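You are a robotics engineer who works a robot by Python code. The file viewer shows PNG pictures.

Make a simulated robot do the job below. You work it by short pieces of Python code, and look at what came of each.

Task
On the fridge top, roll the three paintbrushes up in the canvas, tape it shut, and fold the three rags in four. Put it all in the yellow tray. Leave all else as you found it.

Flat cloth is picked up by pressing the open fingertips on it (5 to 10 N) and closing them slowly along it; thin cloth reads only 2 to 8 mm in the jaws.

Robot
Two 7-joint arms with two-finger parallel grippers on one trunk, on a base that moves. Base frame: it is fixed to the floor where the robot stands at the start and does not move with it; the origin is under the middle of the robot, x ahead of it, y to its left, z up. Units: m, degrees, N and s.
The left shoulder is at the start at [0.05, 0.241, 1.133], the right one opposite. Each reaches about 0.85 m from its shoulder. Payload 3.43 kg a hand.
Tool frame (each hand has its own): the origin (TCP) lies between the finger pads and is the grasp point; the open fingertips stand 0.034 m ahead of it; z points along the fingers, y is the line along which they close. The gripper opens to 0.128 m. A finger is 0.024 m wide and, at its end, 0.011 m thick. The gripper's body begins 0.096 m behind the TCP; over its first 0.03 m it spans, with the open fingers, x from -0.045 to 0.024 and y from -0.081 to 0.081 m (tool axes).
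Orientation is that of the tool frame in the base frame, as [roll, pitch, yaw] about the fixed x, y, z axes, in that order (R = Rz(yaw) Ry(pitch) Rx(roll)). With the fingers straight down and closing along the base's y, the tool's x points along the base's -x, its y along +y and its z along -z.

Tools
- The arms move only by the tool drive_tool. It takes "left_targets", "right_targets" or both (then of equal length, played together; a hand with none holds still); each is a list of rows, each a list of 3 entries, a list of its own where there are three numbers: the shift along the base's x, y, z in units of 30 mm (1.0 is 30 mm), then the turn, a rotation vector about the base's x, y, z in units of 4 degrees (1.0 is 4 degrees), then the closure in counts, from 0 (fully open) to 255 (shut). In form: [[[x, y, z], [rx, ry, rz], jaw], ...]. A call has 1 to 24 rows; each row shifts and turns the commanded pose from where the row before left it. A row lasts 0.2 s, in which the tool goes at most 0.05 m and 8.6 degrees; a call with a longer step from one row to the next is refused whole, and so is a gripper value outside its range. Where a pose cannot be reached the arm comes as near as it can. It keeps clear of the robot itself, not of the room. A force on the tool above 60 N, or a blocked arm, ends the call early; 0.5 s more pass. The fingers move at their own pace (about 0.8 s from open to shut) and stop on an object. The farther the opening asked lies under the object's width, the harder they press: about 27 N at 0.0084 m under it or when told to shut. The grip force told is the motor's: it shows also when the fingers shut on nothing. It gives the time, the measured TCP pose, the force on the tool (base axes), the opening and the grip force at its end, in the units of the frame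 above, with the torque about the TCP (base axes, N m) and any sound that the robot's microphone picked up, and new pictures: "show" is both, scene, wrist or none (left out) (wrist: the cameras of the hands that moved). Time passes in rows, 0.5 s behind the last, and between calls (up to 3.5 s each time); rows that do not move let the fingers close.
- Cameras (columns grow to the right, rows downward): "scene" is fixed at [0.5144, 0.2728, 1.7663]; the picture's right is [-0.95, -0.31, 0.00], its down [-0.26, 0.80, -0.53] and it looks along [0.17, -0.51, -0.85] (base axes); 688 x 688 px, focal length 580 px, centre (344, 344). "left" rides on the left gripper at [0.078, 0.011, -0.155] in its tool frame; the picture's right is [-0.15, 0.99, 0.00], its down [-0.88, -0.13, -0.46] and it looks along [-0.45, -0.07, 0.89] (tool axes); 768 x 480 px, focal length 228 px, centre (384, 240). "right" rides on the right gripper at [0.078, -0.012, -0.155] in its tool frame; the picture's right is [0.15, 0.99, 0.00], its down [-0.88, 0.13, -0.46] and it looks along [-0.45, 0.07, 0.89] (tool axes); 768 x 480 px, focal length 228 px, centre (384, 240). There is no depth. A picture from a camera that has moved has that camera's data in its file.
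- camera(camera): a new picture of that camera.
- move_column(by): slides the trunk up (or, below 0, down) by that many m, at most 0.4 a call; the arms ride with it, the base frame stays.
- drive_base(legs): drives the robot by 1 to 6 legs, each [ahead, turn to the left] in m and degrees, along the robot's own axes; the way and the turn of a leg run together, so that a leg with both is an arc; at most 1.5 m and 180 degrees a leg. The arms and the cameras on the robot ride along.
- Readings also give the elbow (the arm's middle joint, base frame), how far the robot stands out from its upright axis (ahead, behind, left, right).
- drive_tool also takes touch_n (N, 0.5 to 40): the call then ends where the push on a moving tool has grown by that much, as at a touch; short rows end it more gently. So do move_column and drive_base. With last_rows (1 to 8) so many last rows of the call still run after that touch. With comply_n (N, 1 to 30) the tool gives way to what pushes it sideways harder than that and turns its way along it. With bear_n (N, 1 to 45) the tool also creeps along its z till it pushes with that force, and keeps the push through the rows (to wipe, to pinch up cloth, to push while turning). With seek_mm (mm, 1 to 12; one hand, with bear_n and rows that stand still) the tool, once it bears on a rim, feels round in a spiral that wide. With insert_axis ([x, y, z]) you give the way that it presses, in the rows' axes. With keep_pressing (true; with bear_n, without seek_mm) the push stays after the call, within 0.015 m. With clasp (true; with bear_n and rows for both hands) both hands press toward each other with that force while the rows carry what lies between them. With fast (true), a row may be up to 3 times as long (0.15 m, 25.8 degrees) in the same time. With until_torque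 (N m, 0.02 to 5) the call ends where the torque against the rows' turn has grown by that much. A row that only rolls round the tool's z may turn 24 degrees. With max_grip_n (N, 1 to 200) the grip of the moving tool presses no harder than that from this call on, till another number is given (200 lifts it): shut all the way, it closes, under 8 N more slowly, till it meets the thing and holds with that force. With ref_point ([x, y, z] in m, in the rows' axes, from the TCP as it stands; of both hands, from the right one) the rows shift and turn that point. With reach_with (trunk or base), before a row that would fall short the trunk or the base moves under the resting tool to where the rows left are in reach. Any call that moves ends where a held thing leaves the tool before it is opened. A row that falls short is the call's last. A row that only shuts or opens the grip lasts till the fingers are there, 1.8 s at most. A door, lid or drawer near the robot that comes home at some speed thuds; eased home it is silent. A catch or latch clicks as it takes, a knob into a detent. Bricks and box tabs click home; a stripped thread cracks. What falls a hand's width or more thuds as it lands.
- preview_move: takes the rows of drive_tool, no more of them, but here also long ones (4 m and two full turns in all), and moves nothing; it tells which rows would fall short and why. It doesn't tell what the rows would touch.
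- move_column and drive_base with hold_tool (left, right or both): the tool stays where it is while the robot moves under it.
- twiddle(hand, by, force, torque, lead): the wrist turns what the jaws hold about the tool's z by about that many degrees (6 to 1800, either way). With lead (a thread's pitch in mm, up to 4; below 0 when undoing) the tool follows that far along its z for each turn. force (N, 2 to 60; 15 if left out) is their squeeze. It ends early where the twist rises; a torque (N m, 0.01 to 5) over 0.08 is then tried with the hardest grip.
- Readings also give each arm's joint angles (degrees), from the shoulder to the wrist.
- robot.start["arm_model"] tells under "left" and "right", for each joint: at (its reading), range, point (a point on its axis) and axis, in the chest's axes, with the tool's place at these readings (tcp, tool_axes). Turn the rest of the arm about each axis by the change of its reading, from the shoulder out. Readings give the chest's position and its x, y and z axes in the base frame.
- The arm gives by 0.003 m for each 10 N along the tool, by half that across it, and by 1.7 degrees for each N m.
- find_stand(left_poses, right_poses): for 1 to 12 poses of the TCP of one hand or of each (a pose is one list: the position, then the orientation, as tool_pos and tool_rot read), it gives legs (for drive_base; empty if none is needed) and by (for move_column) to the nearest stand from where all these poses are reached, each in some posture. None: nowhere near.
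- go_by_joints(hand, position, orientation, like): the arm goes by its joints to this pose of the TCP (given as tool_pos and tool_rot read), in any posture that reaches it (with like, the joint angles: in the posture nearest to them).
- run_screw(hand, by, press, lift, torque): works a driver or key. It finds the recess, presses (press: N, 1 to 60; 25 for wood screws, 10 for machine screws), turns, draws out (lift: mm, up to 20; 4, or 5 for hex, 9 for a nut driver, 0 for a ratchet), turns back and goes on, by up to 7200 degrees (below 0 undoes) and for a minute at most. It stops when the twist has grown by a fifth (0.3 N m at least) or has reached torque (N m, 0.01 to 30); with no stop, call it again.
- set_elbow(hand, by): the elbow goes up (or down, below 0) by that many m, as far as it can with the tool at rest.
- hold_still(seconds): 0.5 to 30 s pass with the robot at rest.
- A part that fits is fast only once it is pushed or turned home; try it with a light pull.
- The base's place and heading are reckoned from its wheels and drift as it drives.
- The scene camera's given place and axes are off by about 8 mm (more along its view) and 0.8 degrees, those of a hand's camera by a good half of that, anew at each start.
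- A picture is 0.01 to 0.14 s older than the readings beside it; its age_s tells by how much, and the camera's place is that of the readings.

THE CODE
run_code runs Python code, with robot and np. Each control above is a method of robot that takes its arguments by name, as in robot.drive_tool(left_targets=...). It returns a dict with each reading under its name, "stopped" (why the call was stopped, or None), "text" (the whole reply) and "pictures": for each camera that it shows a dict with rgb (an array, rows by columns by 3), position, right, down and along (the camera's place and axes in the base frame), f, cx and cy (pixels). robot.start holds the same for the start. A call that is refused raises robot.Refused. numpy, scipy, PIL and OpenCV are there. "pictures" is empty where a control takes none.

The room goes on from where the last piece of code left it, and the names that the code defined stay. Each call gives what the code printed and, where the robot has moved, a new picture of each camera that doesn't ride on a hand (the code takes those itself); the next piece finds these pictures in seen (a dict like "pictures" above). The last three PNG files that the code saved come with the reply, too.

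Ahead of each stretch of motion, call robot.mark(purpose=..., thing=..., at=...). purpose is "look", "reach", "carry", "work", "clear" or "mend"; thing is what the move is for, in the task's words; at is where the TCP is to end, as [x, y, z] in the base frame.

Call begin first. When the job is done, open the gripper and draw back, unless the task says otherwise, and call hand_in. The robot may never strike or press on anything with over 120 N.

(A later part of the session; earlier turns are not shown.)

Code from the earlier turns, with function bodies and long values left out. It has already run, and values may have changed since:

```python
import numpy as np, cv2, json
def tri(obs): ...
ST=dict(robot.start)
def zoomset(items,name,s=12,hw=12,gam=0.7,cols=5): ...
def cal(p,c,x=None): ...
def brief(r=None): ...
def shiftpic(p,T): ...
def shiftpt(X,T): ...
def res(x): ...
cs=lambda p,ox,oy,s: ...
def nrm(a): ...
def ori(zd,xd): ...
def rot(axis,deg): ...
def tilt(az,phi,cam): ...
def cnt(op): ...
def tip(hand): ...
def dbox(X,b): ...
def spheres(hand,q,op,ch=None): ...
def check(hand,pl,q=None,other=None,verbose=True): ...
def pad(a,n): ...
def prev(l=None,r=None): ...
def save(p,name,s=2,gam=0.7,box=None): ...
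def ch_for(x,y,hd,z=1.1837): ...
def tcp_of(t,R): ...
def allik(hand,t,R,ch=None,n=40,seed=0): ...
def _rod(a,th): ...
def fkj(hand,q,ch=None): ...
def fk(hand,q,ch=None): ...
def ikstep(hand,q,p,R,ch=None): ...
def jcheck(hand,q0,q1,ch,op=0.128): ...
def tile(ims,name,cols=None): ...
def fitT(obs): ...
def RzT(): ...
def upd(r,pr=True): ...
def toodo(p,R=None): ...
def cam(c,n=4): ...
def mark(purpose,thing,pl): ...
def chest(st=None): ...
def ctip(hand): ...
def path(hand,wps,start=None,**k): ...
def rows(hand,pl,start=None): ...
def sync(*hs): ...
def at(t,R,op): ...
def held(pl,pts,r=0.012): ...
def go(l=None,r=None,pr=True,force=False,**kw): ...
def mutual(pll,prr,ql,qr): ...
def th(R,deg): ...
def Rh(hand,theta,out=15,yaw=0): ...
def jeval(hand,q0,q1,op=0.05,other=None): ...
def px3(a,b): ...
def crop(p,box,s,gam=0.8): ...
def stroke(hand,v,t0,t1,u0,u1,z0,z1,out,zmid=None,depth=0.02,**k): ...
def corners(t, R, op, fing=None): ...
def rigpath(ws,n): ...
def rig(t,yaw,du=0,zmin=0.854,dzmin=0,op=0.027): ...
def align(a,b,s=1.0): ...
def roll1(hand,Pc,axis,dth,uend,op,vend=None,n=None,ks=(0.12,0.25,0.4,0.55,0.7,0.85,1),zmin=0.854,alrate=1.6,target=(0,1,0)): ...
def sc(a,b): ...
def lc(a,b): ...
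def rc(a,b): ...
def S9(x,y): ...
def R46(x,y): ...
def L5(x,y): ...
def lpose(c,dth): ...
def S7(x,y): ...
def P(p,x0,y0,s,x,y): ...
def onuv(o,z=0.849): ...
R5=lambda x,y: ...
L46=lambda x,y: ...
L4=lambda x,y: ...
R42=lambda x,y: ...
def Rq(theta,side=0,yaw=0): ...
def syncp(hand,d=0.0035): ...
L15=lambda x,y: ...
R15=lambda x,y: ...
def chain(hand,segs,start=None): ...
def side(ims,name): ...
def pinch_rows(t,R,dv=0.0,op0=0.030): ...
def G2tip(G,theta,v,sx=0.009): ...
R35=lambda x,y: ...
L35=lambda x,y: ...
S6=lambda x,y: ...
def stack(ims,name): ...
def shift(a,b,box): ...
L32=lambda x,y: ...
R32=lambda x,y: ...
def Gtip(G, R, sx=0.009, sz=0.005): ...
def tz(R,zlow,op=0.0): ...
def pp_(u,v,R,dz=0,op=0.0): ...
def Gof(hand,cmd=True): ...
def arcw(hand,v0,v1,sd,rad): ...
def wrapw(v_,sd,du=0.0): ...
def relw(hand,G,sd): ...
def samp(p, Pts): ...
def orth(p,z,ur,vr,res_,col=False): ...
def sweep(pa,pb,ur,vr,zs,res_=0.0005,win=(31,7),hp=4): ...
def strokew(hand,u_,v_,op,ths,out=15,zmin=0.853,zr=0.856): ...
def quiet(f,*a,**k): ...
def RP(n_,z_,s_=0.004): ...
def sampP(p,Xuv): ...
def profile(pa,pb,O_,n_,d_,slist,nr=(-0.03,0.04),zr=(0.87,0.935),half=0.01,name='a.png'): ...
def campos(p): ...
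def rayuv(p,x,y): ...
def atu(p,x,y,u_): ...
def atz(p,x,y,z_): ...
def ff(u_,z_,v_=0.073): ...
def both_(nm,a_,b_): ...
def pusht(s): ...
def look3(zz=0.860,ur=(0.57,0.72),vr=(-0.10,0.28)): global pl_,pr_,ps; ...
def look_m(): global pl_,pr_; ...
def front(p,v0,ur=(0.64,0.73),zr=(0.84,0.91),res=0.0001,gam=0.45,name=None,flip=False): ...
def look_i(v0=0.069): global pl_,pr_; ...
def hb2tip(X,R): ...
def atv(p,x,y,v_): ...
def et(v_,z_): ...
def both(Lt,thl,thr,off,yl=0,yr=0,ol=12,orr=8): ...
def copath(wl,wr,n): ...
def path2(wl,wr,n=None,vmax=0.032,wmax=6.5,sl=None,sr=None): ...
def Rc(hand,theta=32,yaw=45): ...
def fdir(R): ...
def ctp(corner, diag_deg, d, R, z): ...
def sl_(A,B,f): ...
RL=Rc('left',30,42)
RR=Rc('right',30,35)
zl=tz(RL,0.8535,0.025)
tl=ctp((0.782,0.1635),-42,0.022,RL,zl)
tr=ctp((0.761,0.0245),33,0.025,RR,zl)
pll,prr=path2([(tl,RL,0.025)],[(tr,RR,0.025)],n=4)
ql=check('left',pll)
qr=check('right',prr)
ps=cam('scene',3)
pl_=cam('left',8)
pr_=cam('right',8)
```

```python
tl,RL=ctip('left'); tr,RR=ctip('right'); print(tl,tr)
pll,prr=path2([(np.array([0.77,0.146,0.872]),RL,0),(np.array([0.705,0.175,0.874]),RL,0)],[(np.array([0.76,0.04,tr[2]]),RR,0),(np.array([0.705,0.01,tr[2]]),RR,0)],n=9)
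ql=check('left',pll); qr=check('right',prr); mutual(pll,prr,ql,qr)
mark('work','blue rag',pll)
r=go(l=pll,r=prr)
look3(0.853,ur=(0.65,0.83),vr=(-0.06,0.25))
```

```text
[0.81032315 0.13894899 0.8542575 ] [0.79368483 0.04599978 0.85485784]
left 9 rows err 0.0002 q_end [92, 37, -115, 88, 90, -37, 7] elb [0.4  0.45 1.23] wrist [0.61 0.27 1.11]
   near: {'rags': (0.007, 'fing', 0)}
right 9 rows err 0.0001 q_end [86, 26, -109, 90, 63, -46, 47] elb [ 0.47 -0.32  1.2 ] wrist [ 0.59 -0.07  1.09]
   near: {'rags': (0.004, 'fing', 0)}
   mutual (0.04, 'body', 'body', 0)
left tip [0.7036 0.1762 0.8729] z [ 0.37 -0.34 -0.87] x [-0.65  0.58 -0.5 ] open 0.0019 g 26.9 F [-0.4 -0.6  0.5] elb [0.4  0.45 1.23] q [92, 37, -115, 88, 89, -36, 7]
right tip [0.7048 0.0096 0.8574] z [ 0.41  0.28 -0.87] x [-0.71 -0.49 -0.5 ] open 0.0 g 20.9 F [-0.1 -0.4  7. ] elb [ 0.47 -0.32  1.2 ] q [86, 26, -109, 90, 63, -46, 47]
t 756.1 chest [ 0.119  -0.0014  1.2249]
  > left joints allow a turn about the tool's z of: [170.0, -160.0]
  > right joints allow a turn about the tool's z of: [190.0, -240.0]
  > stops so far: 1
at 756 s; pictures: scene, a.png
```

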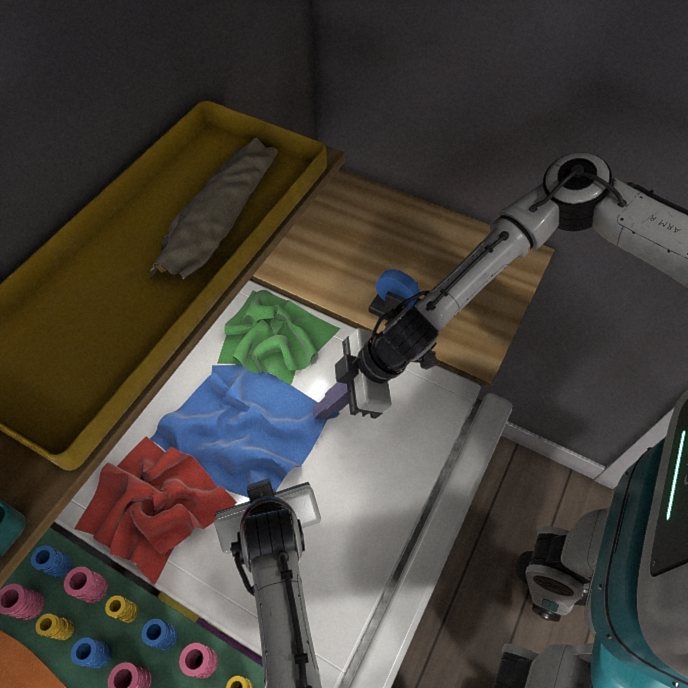

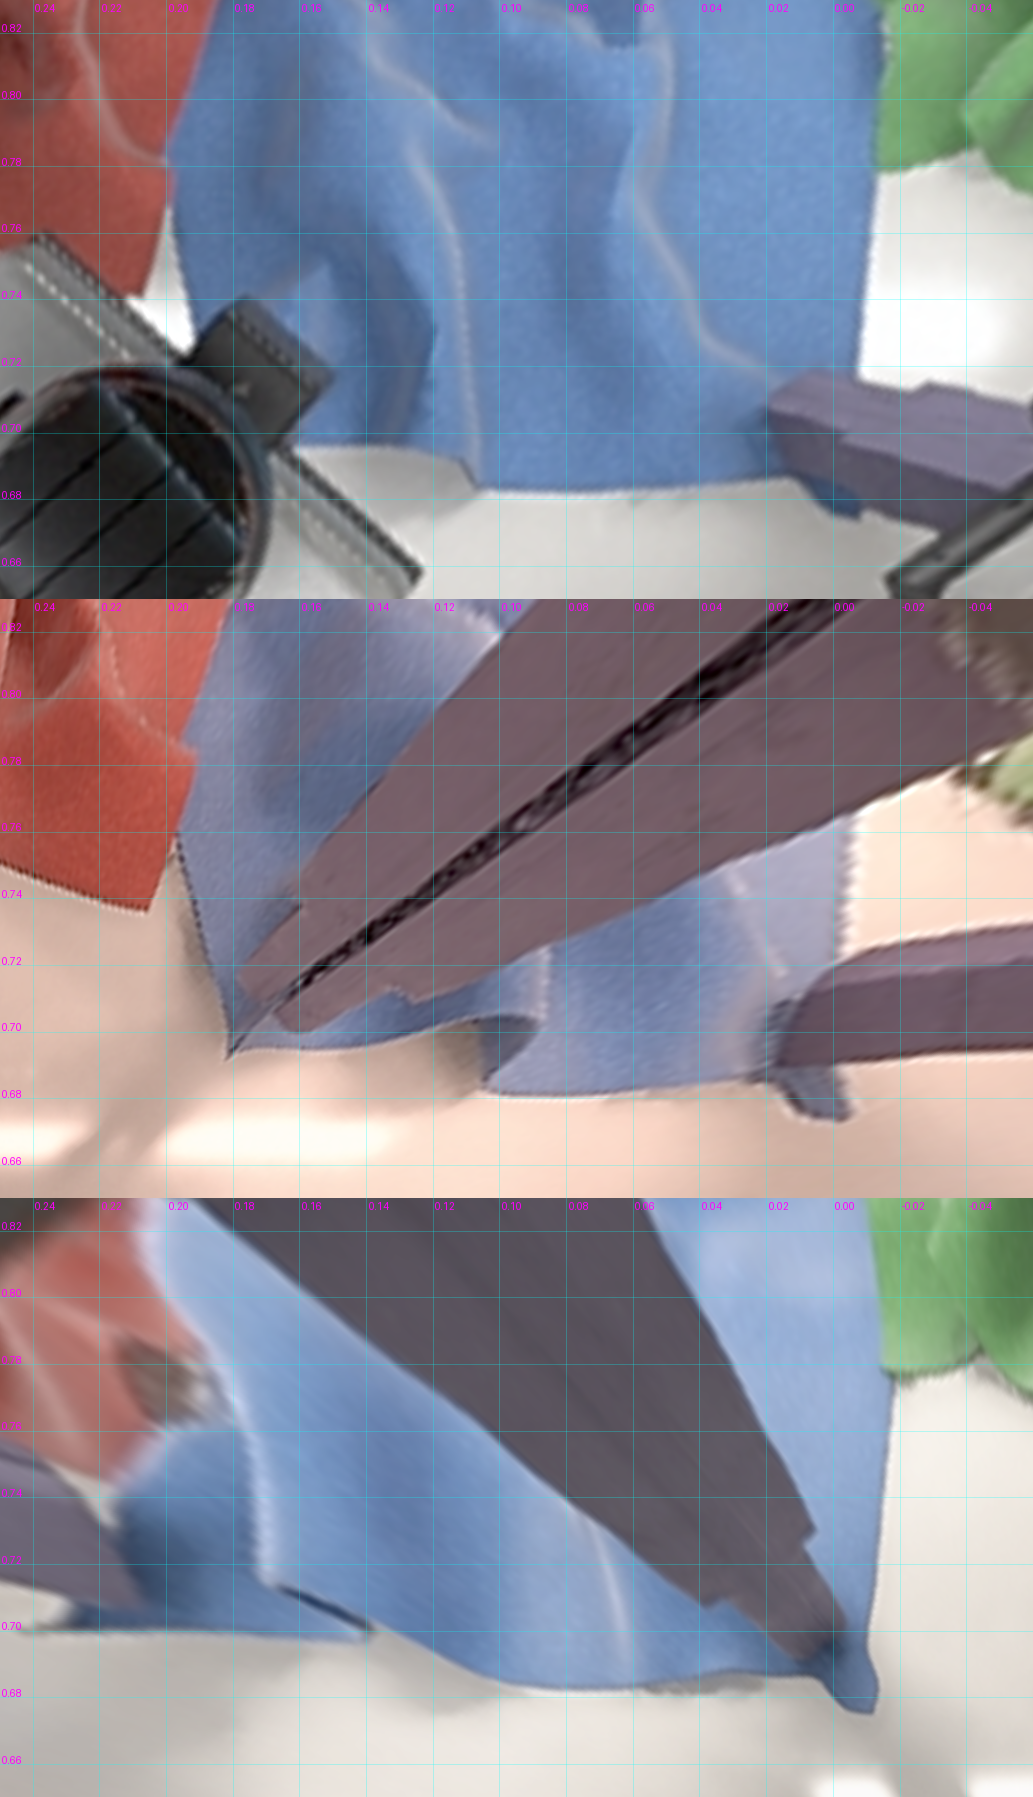

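```python
sync('right'); tr,RR0=ctip('right'); RR=Rq(26)
prr=path('right',[(tr+[0,0,0.008],RR0,0.008),(np.array([0.702,0.013,0.868]),RR,0.030)],n=7)
qr=check('right',prr); pll=[at(*ctip('left'),0)]; mutual(pll,prr,check('left',pll,verbose=False),qr)
mark('mend','blue rag',prr)
r=go(r=prr)
look3(0.852,ur=(0.65,0.76),vr=(-0.06,0.12))
```

```text
right 7 rows err 0.0001 q_end [86, 14, -106, 85, 61, -68, 84] elb [ 0.49 -0.26  1.2 ] wrist [0.58 0.01 1.11]
   near: {}
   mutual (0.07, 'body', 'body', 6)
left tip [0.7037 0.1761 0.8729] z [ 0.37 -0.34 -0.87] x [-0.65  0.58 -0.5 ] open 0.0019 g 27.0 F [-0.7  0.3 -0.6] elb [0.4  0.45 1.23] q [93, 38, -115, 88, 90, -37, 7]
right tip [0.7011 0.0122 0.8661] z [ 0.44  0.   -0.9 ] x [-0.9   0.   -0.44] open 0.031 g 0.1 F [-1.  -1.2  1. ] elb [ 0.49 -0.26  1.2 ] q [86, 15, -106, 85, 61, -68, 84]
t 758.1 chest [ 0.1193 -0.0015  1.2212]
  > right joints allow a turn about the tool's z of: [150.0, -260.0]
  > stops so far: 1
at 758 s; pictures: scene, a.png
```

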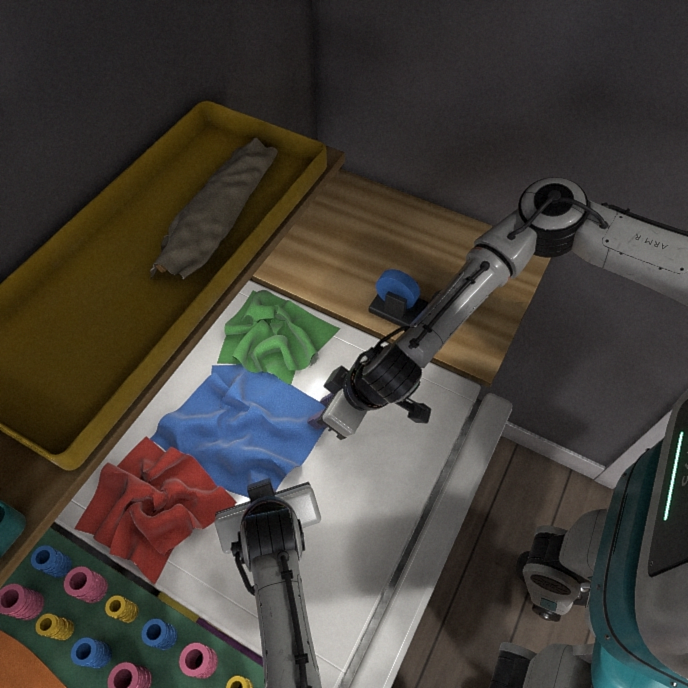

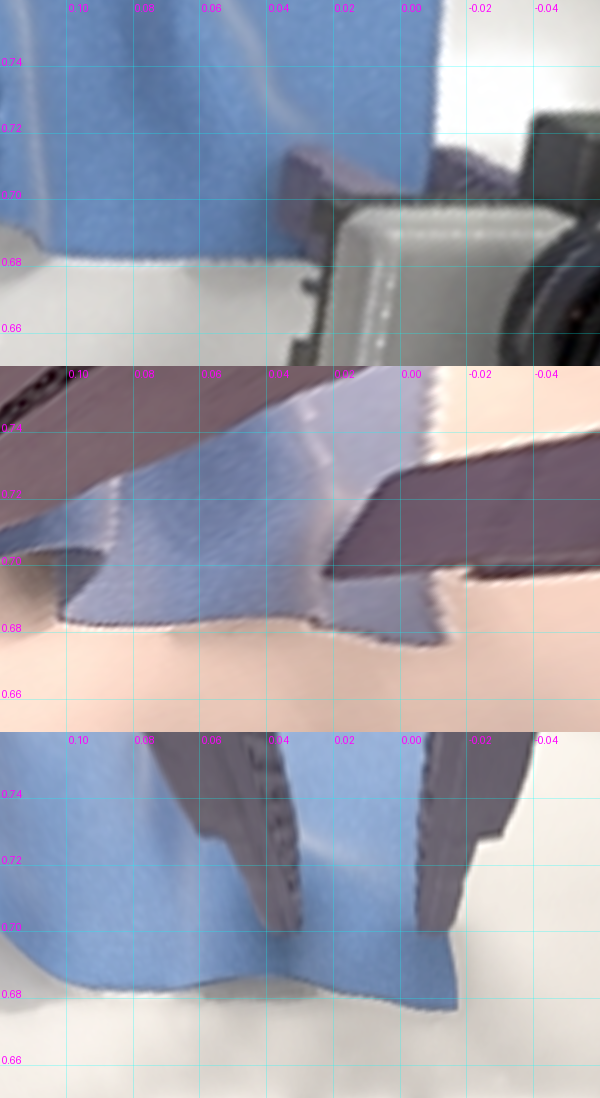

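```python
tr=np.array([0.6965,0.0095,tz(RR,0.8535,0.03)]); print(tr)
prr=[at(tr+[0.001,0.001,0.002],RR,0.031)]+pinch_rows(tr,RR,0,0.031)
mark('reach','blue rag',prr)
r=go(r=prr,bear_n=6.5)
syncp('right',0.003)
ps=cam('scene',3); pl_=cam('left',3); pr_=cam('right',3)
side([crop(pl_,(200,130,430,330),4,0.7),crop(pr_,(270,130,500,330),4,0.7)],'a.png')
```

```text
[0.6965     0.0095     0.85876045]
left tip [0.7035 0.1761 0.873 ] z [ 0.37 -0.34 -0.87] x [-0.65  0.58 -0.5 ] open 0.0019 g 26.5 F [-0.7  0.3 -0.6] elb [0.4  0.45 1.23] q [93, 38, -115, 88, 90, -37, 7]
right tip [0.697  0.0091 0.8565] z [ 0.44  0.   -0.9 ] x [-0.9  -0.   -0.44] open 0.0022 g 26.7 F [-2.7 -1.4  6.8] elb [ 0.49 -0.26  1.19] q [85, 15, -106, 86, 59, -68, 85]
t 762.1 chest [ 0.119  -0.0015  1.2212]
  > right joints allow a turn about the tool's z of: [150.0, -260.0]
  > stops so far: 1
at 762 s; pictures: scene, a.png
```

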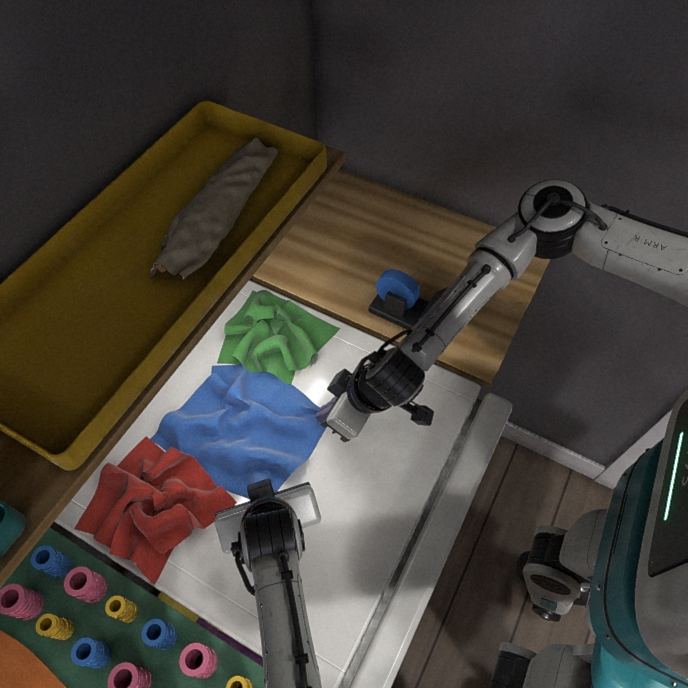

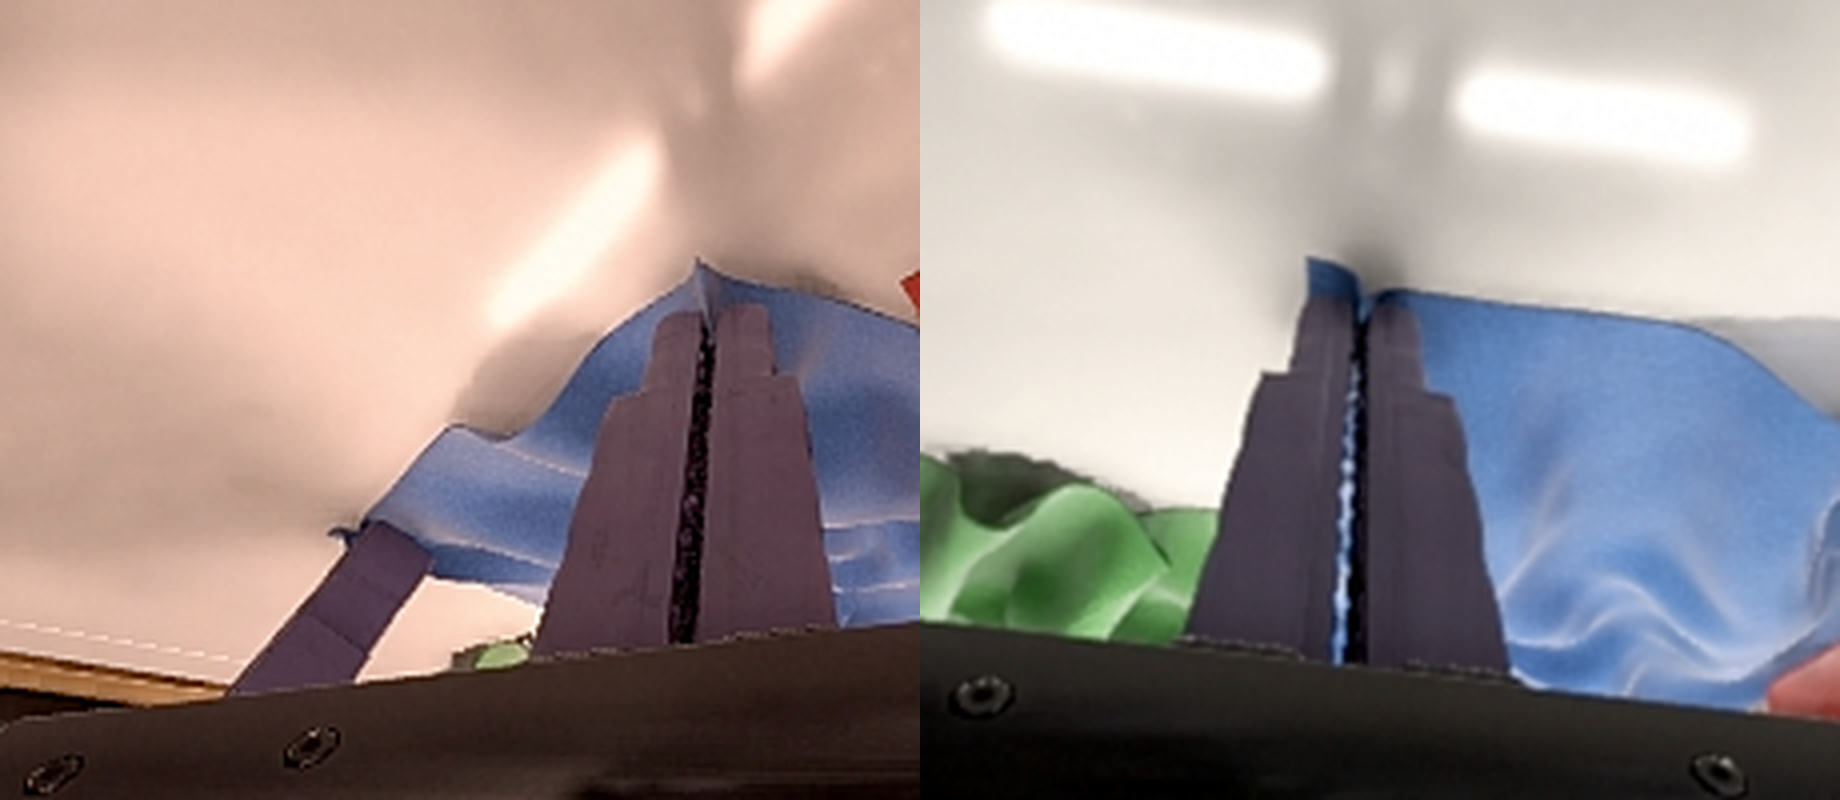

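```python
RL0=ctip('left')[1]; RR0=ctip('right')[1]
def pit(R,a): return rot([0,1,0],a)@R
wl=[(np.array([0.64,0.180,0.89]),RL0,0),(np.array([0.595,0.184,0.98]),pit(RL0,6),0),(np.array([0.585,0.186,1.115]),pit(RL0,12),0)]
wr=[(np.array([0.635,0.007,0.885]),RR0,0),(np.array([0.59,0.005,0.98]),pit(RR0,6),0),(np.array([0.582,0.004,1.115]),pit(RR0,12),0)]
pll,prr=path2(wl,wr,vmax=0.024)
ql=check('left',pll); qr=check('right',prr); mutual(pll,prr,ql,qr)
mark('work','blue rag',pll)
r=go(l=pll,r=prr)
ps=cam('scene',3); pl_=cam('left',3); pr_=cam('right',3)
save(ps,'a.png',4,box=(180,300,480,600)); save(pl_,'b.png',2); save(pr_,'c.png',2)
```

```text
left 15 rows err 0.0002 q_end [123, 48, -106, 104, 118, -72, 10] elb [0.33 0.49 1.34] wrist [0.54 0.28 1.36]
   near: {}
right 15 rows err 0.0002 q_end [112, 20, -87, 98, 98, -95, 81] elb [ 0.46 -0.29  1.33] wrist [0.52 0.   1.38]
   near: {}
   mutual (0.075, 'body', 'body', 0)
left tip [0.583  0.1868 1.1138] z [ 0.18 -0.33 -0.93] x [-0.74  0.58 -0.35] open 0.0019 g 26.9 F [-0.7  0.3  0.7] elb [0.33 0.49 1.34] q [122, 49, -105, 104, 117, -72, 10]
right tip [0.58   0.0032 1.1159] z [ 0.24  0.   -0.97] x [-0.97 -0.   -0.24] open 0.0021 g 27.1 F [-0.4 -1.8  0.7] elb [ 0.47 -0.29  1.32] q [109, 20, -84, 99, 96, -98, 82]
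t 765.6 chest [ 0.1192 -0.0016  1.2253]
  > left joints allow a turn about the tool's z of: [180.0, -180.0]
  > right joints allow a turn about the tool's z of: [90.0, -250.0]
  > stops so far: 1
at 766 s; pictures: scene, a.png, b.png, c.png
```

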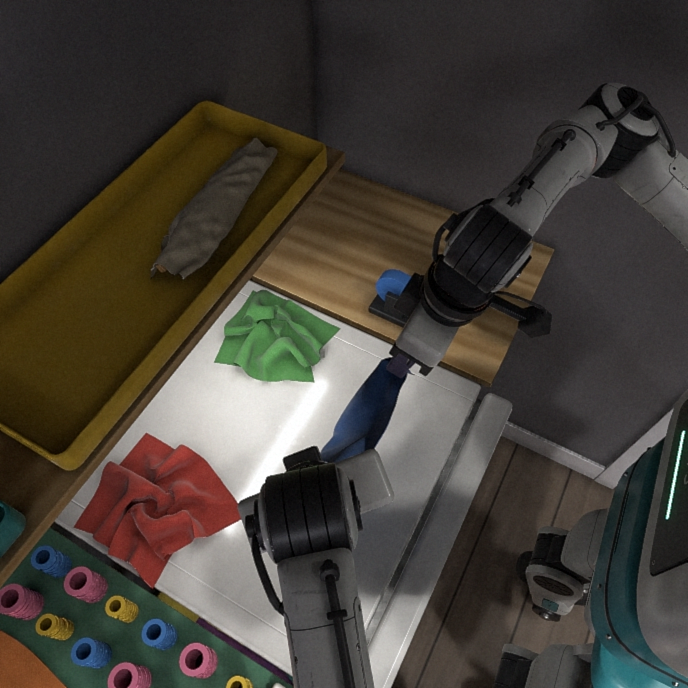

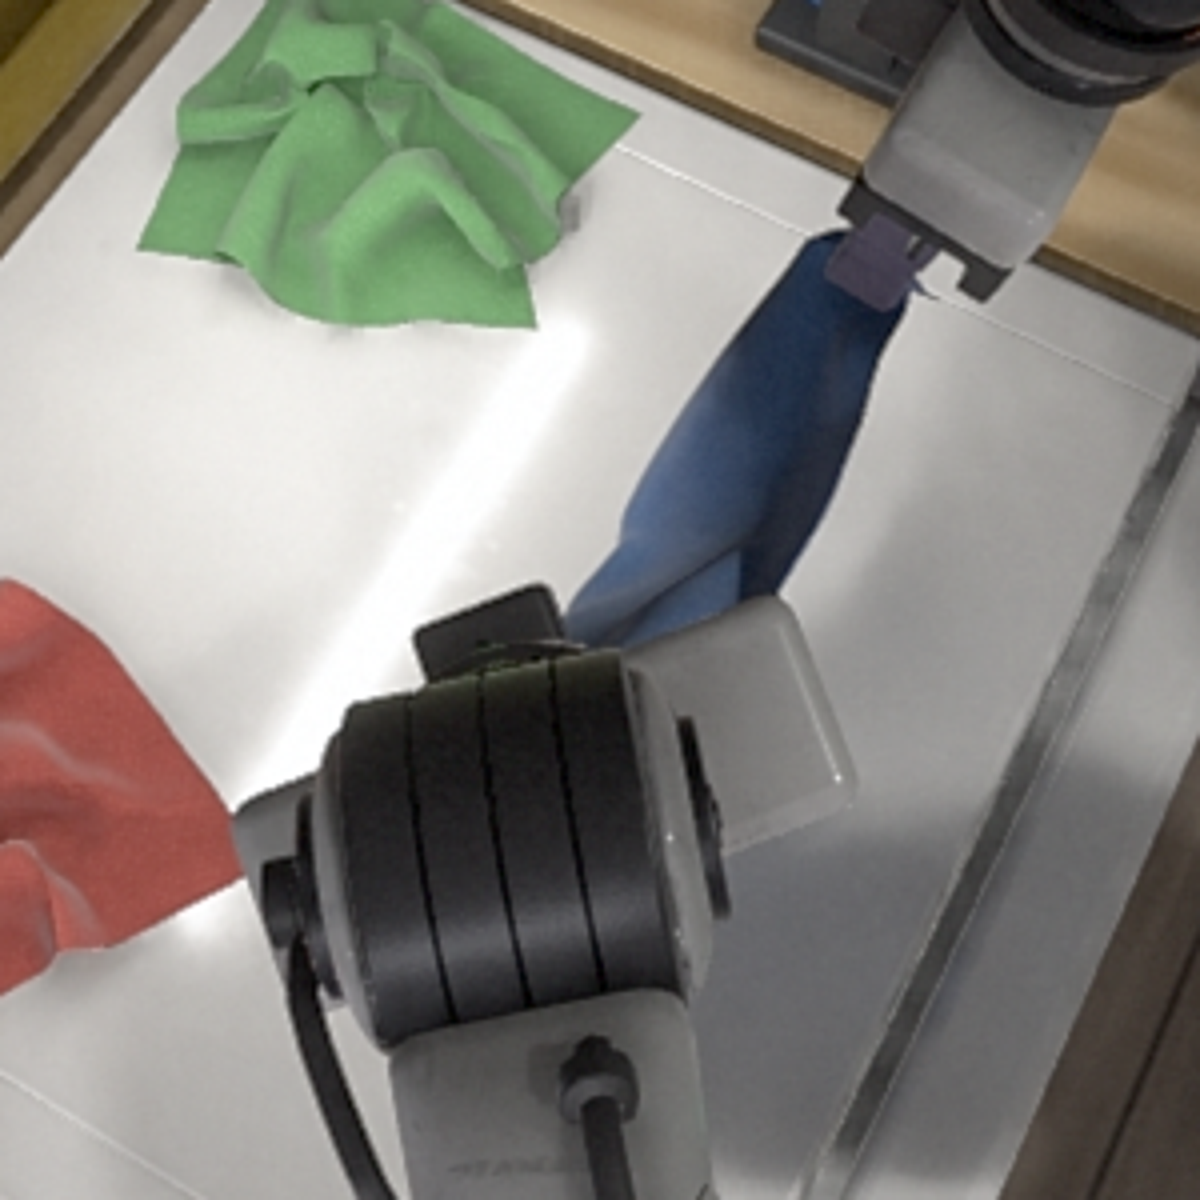

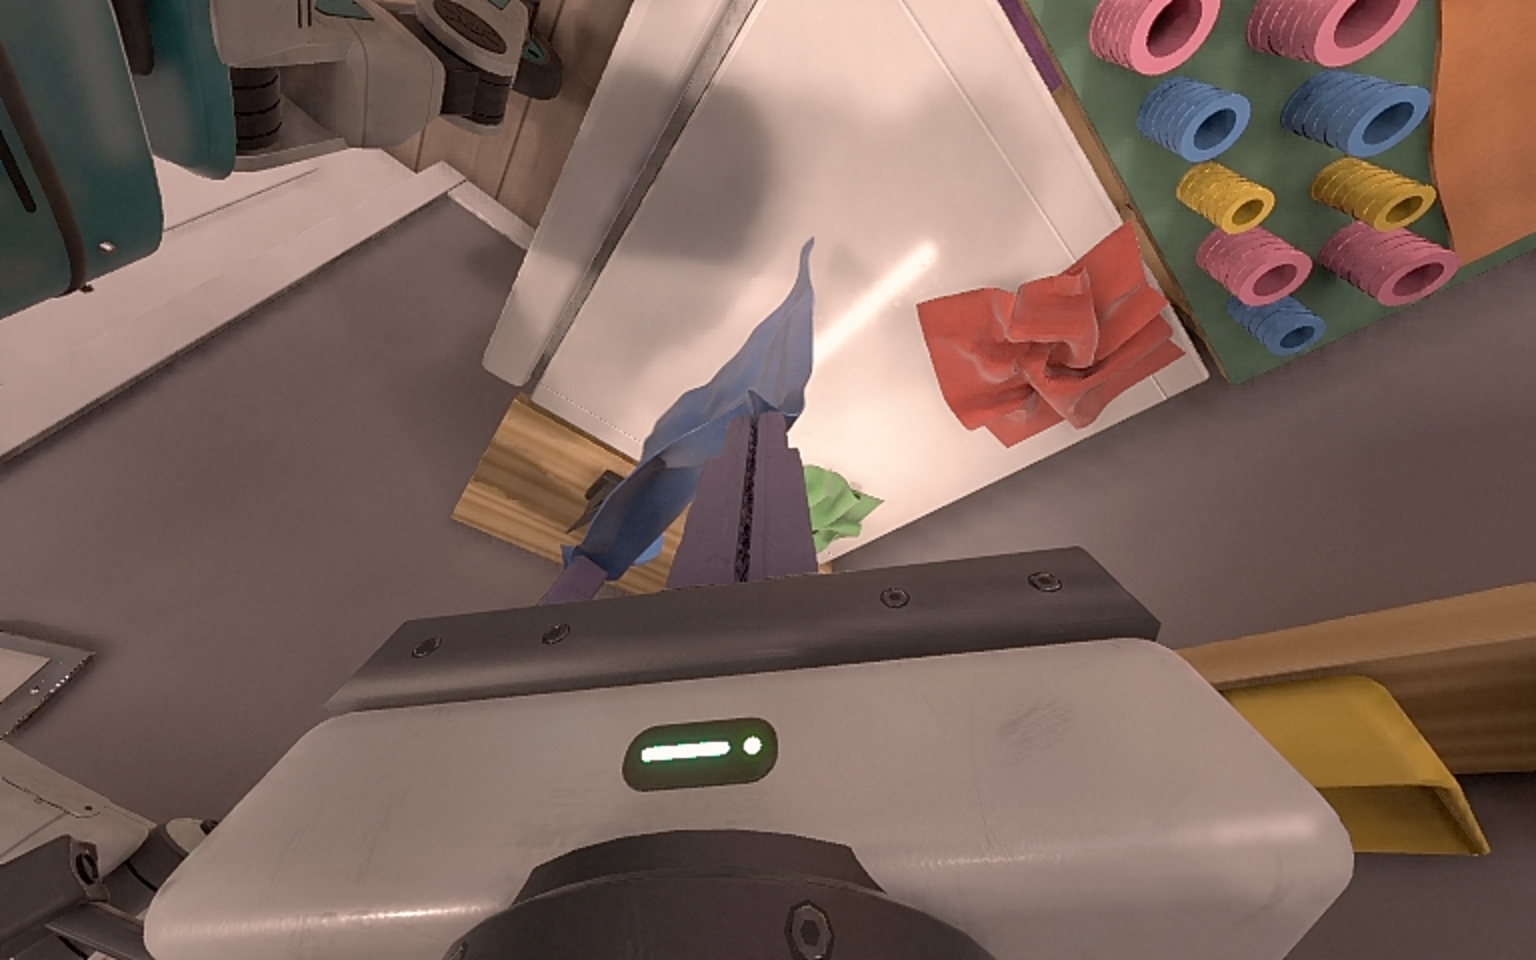

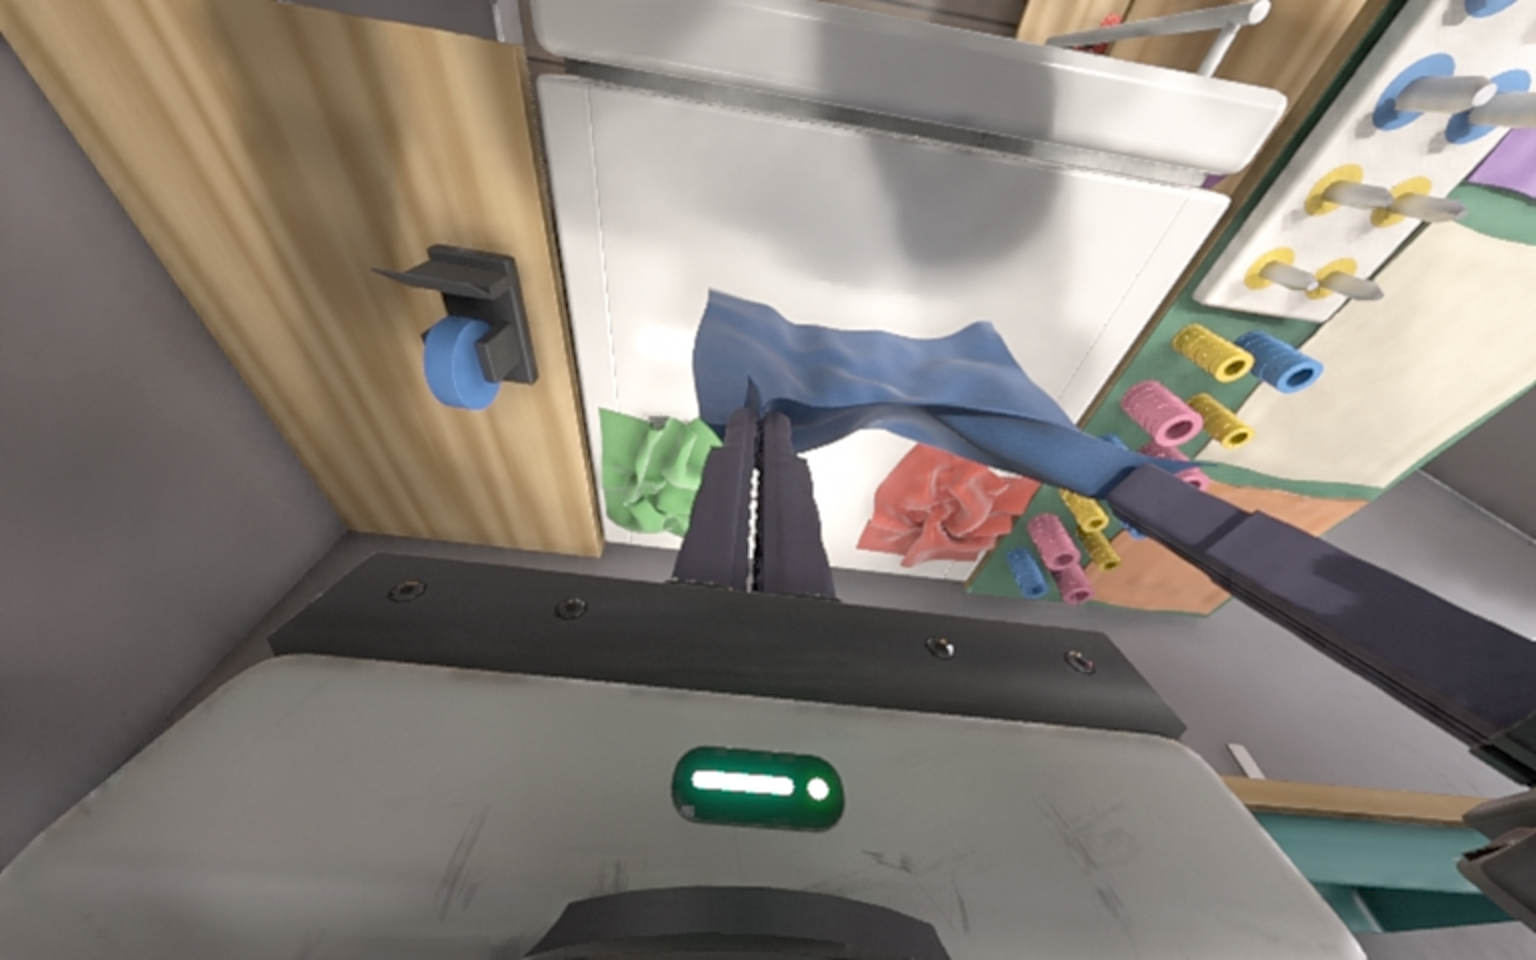

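```python
print('BL',tri([P(pl_,0,0,2,812,237),P(pr_,0,0,2,990,322)]))
print('BR',tri([P(pl_,0,0,2,645,445),P(pr_,0,0,2,710,289)]))
for z_ in (0.88,0.89,0.90): print(atz(pr_,355,144.5,z_))
pl_=cam('left',6); pr_=cam('right',6)
save(pl_,'a.png',7,box=(260,100,430,310)); save(pr_,'b.png',6,box=(330,130,630,270))
```

```text
BL (array([0.6193, 0.0867, 0.8822]), [0.0015, 0.0015])
BR (array([ 0.5717, -0.148 ,  0.941 ]), [0.0081, 0.0081])
[ 0.60257837 -0.04626238  0.88      ]
[ 0.59905991 -0.04521263  0.89      ]
[ 0.59554145 -0.04416287  0.9       ]
at 768 s; pictures: a.png, b.png
```

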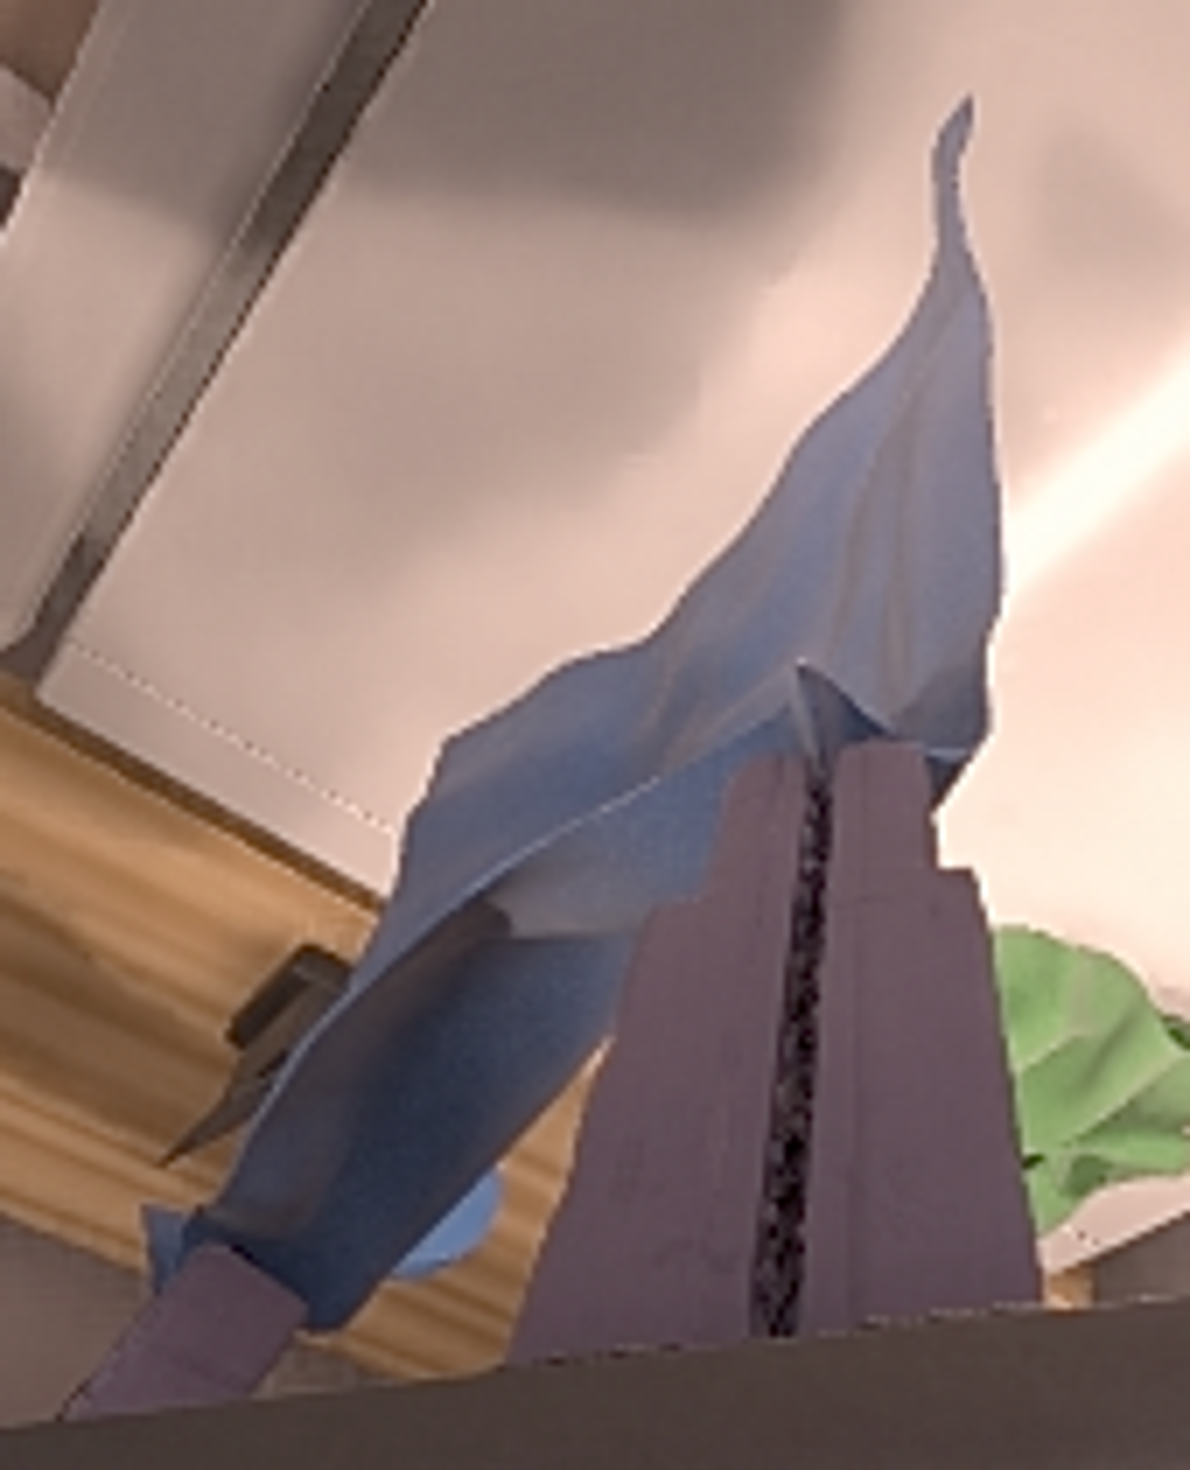

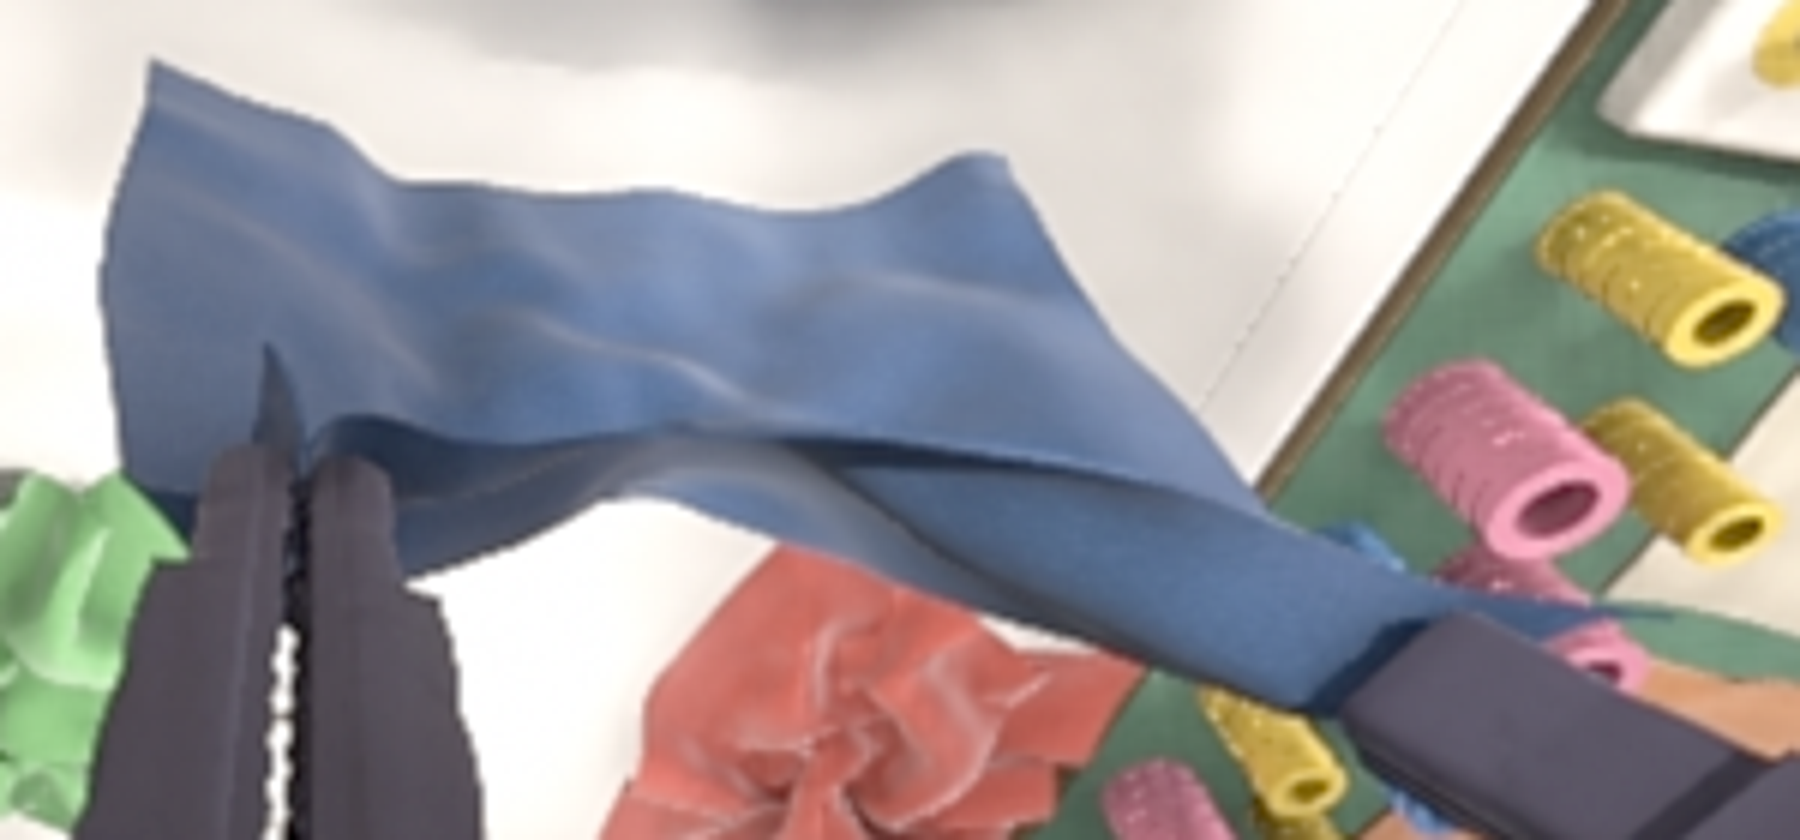

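```python
RLh=pit(RL0,12); RRh=pit(RR0,12)
def two(seq,vl,vr,RLs,RRs,du=0.003,op=0):
    wl=[(np.array([u_+du,vl,z_]),a_,op) for (u_,z_),a_ in zip(seq,RLs)]; wr=[(np.array([u_,vr,z_]),b_,op) for (u_,z_),b_ in zip(seq,RRs)]
    return wl,wr
seq=[(0.558,1.098),(0.575,1.078),(0.625,1.035),(0.698,0.972)]
wl,wr=two(seq,0.191,0.0,[RLh]*4,[RRh]*4)
pll,prr=path2(wl,wr,vmax=0.016)
ql=check('left',pll); qr=check('right',prr); mutual(pll,prr,ql,qr)
mark('work','blue rag',pll)
r=go(l=pll,r=prr)
look3(0.853,ur=(0.54,0.74),vr=(-0.10,0.26))
save(pr_,'b.png',2)
```

```text
left 16 rows err 0.0001 q_end [101, 35, -109, 78, 112, -60, -7] elb [0.4  0.44 1.27] wrist [0.65 0.28 1.22]
   near: {}
right 16 rows err 0.0001 q_end [92, 16, -92, 77, 80, -83, 66] elb [ 0.49 -0.26  1.24] wrist [ 0.63 -0.    1.23]
   near: {}
   mutual (0.091, 'body', 'body', 0)
left tip [0.6997 0.1924 0.971 ] z [ 0.18 -0.33 -0.93] x [-0.74  0.58 -0.35] open 0.0019 g 27.0 F [-1.2  0.7  2.3] elb [0.4  0.44 1.27] q [102, 36, -109, 78, 112, -60, -7]
right tip [ 6.969e-01 -4.000e-04  9.733e-01] z [ 0.24  0.   -0.97] x [-0.97 -0.   -0.24] open 0.0021 g 26.9 F [-1.4 -1.1  3.5] elb [ 0.49 -0.26  1.24] q [94, 16, -94, 78, 81, -82, 66]
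t 771.9 chest [ 0.1193 -0.0015  1.2241]
  > left joints allow a turn about the tool's z of: [160.0, -190.0]
  > right joints allow a turn about the tool's z of: [110.0, -230.0]
  > stops so far: 1
at 772 s; pictures: scene, a.png, b.png
```

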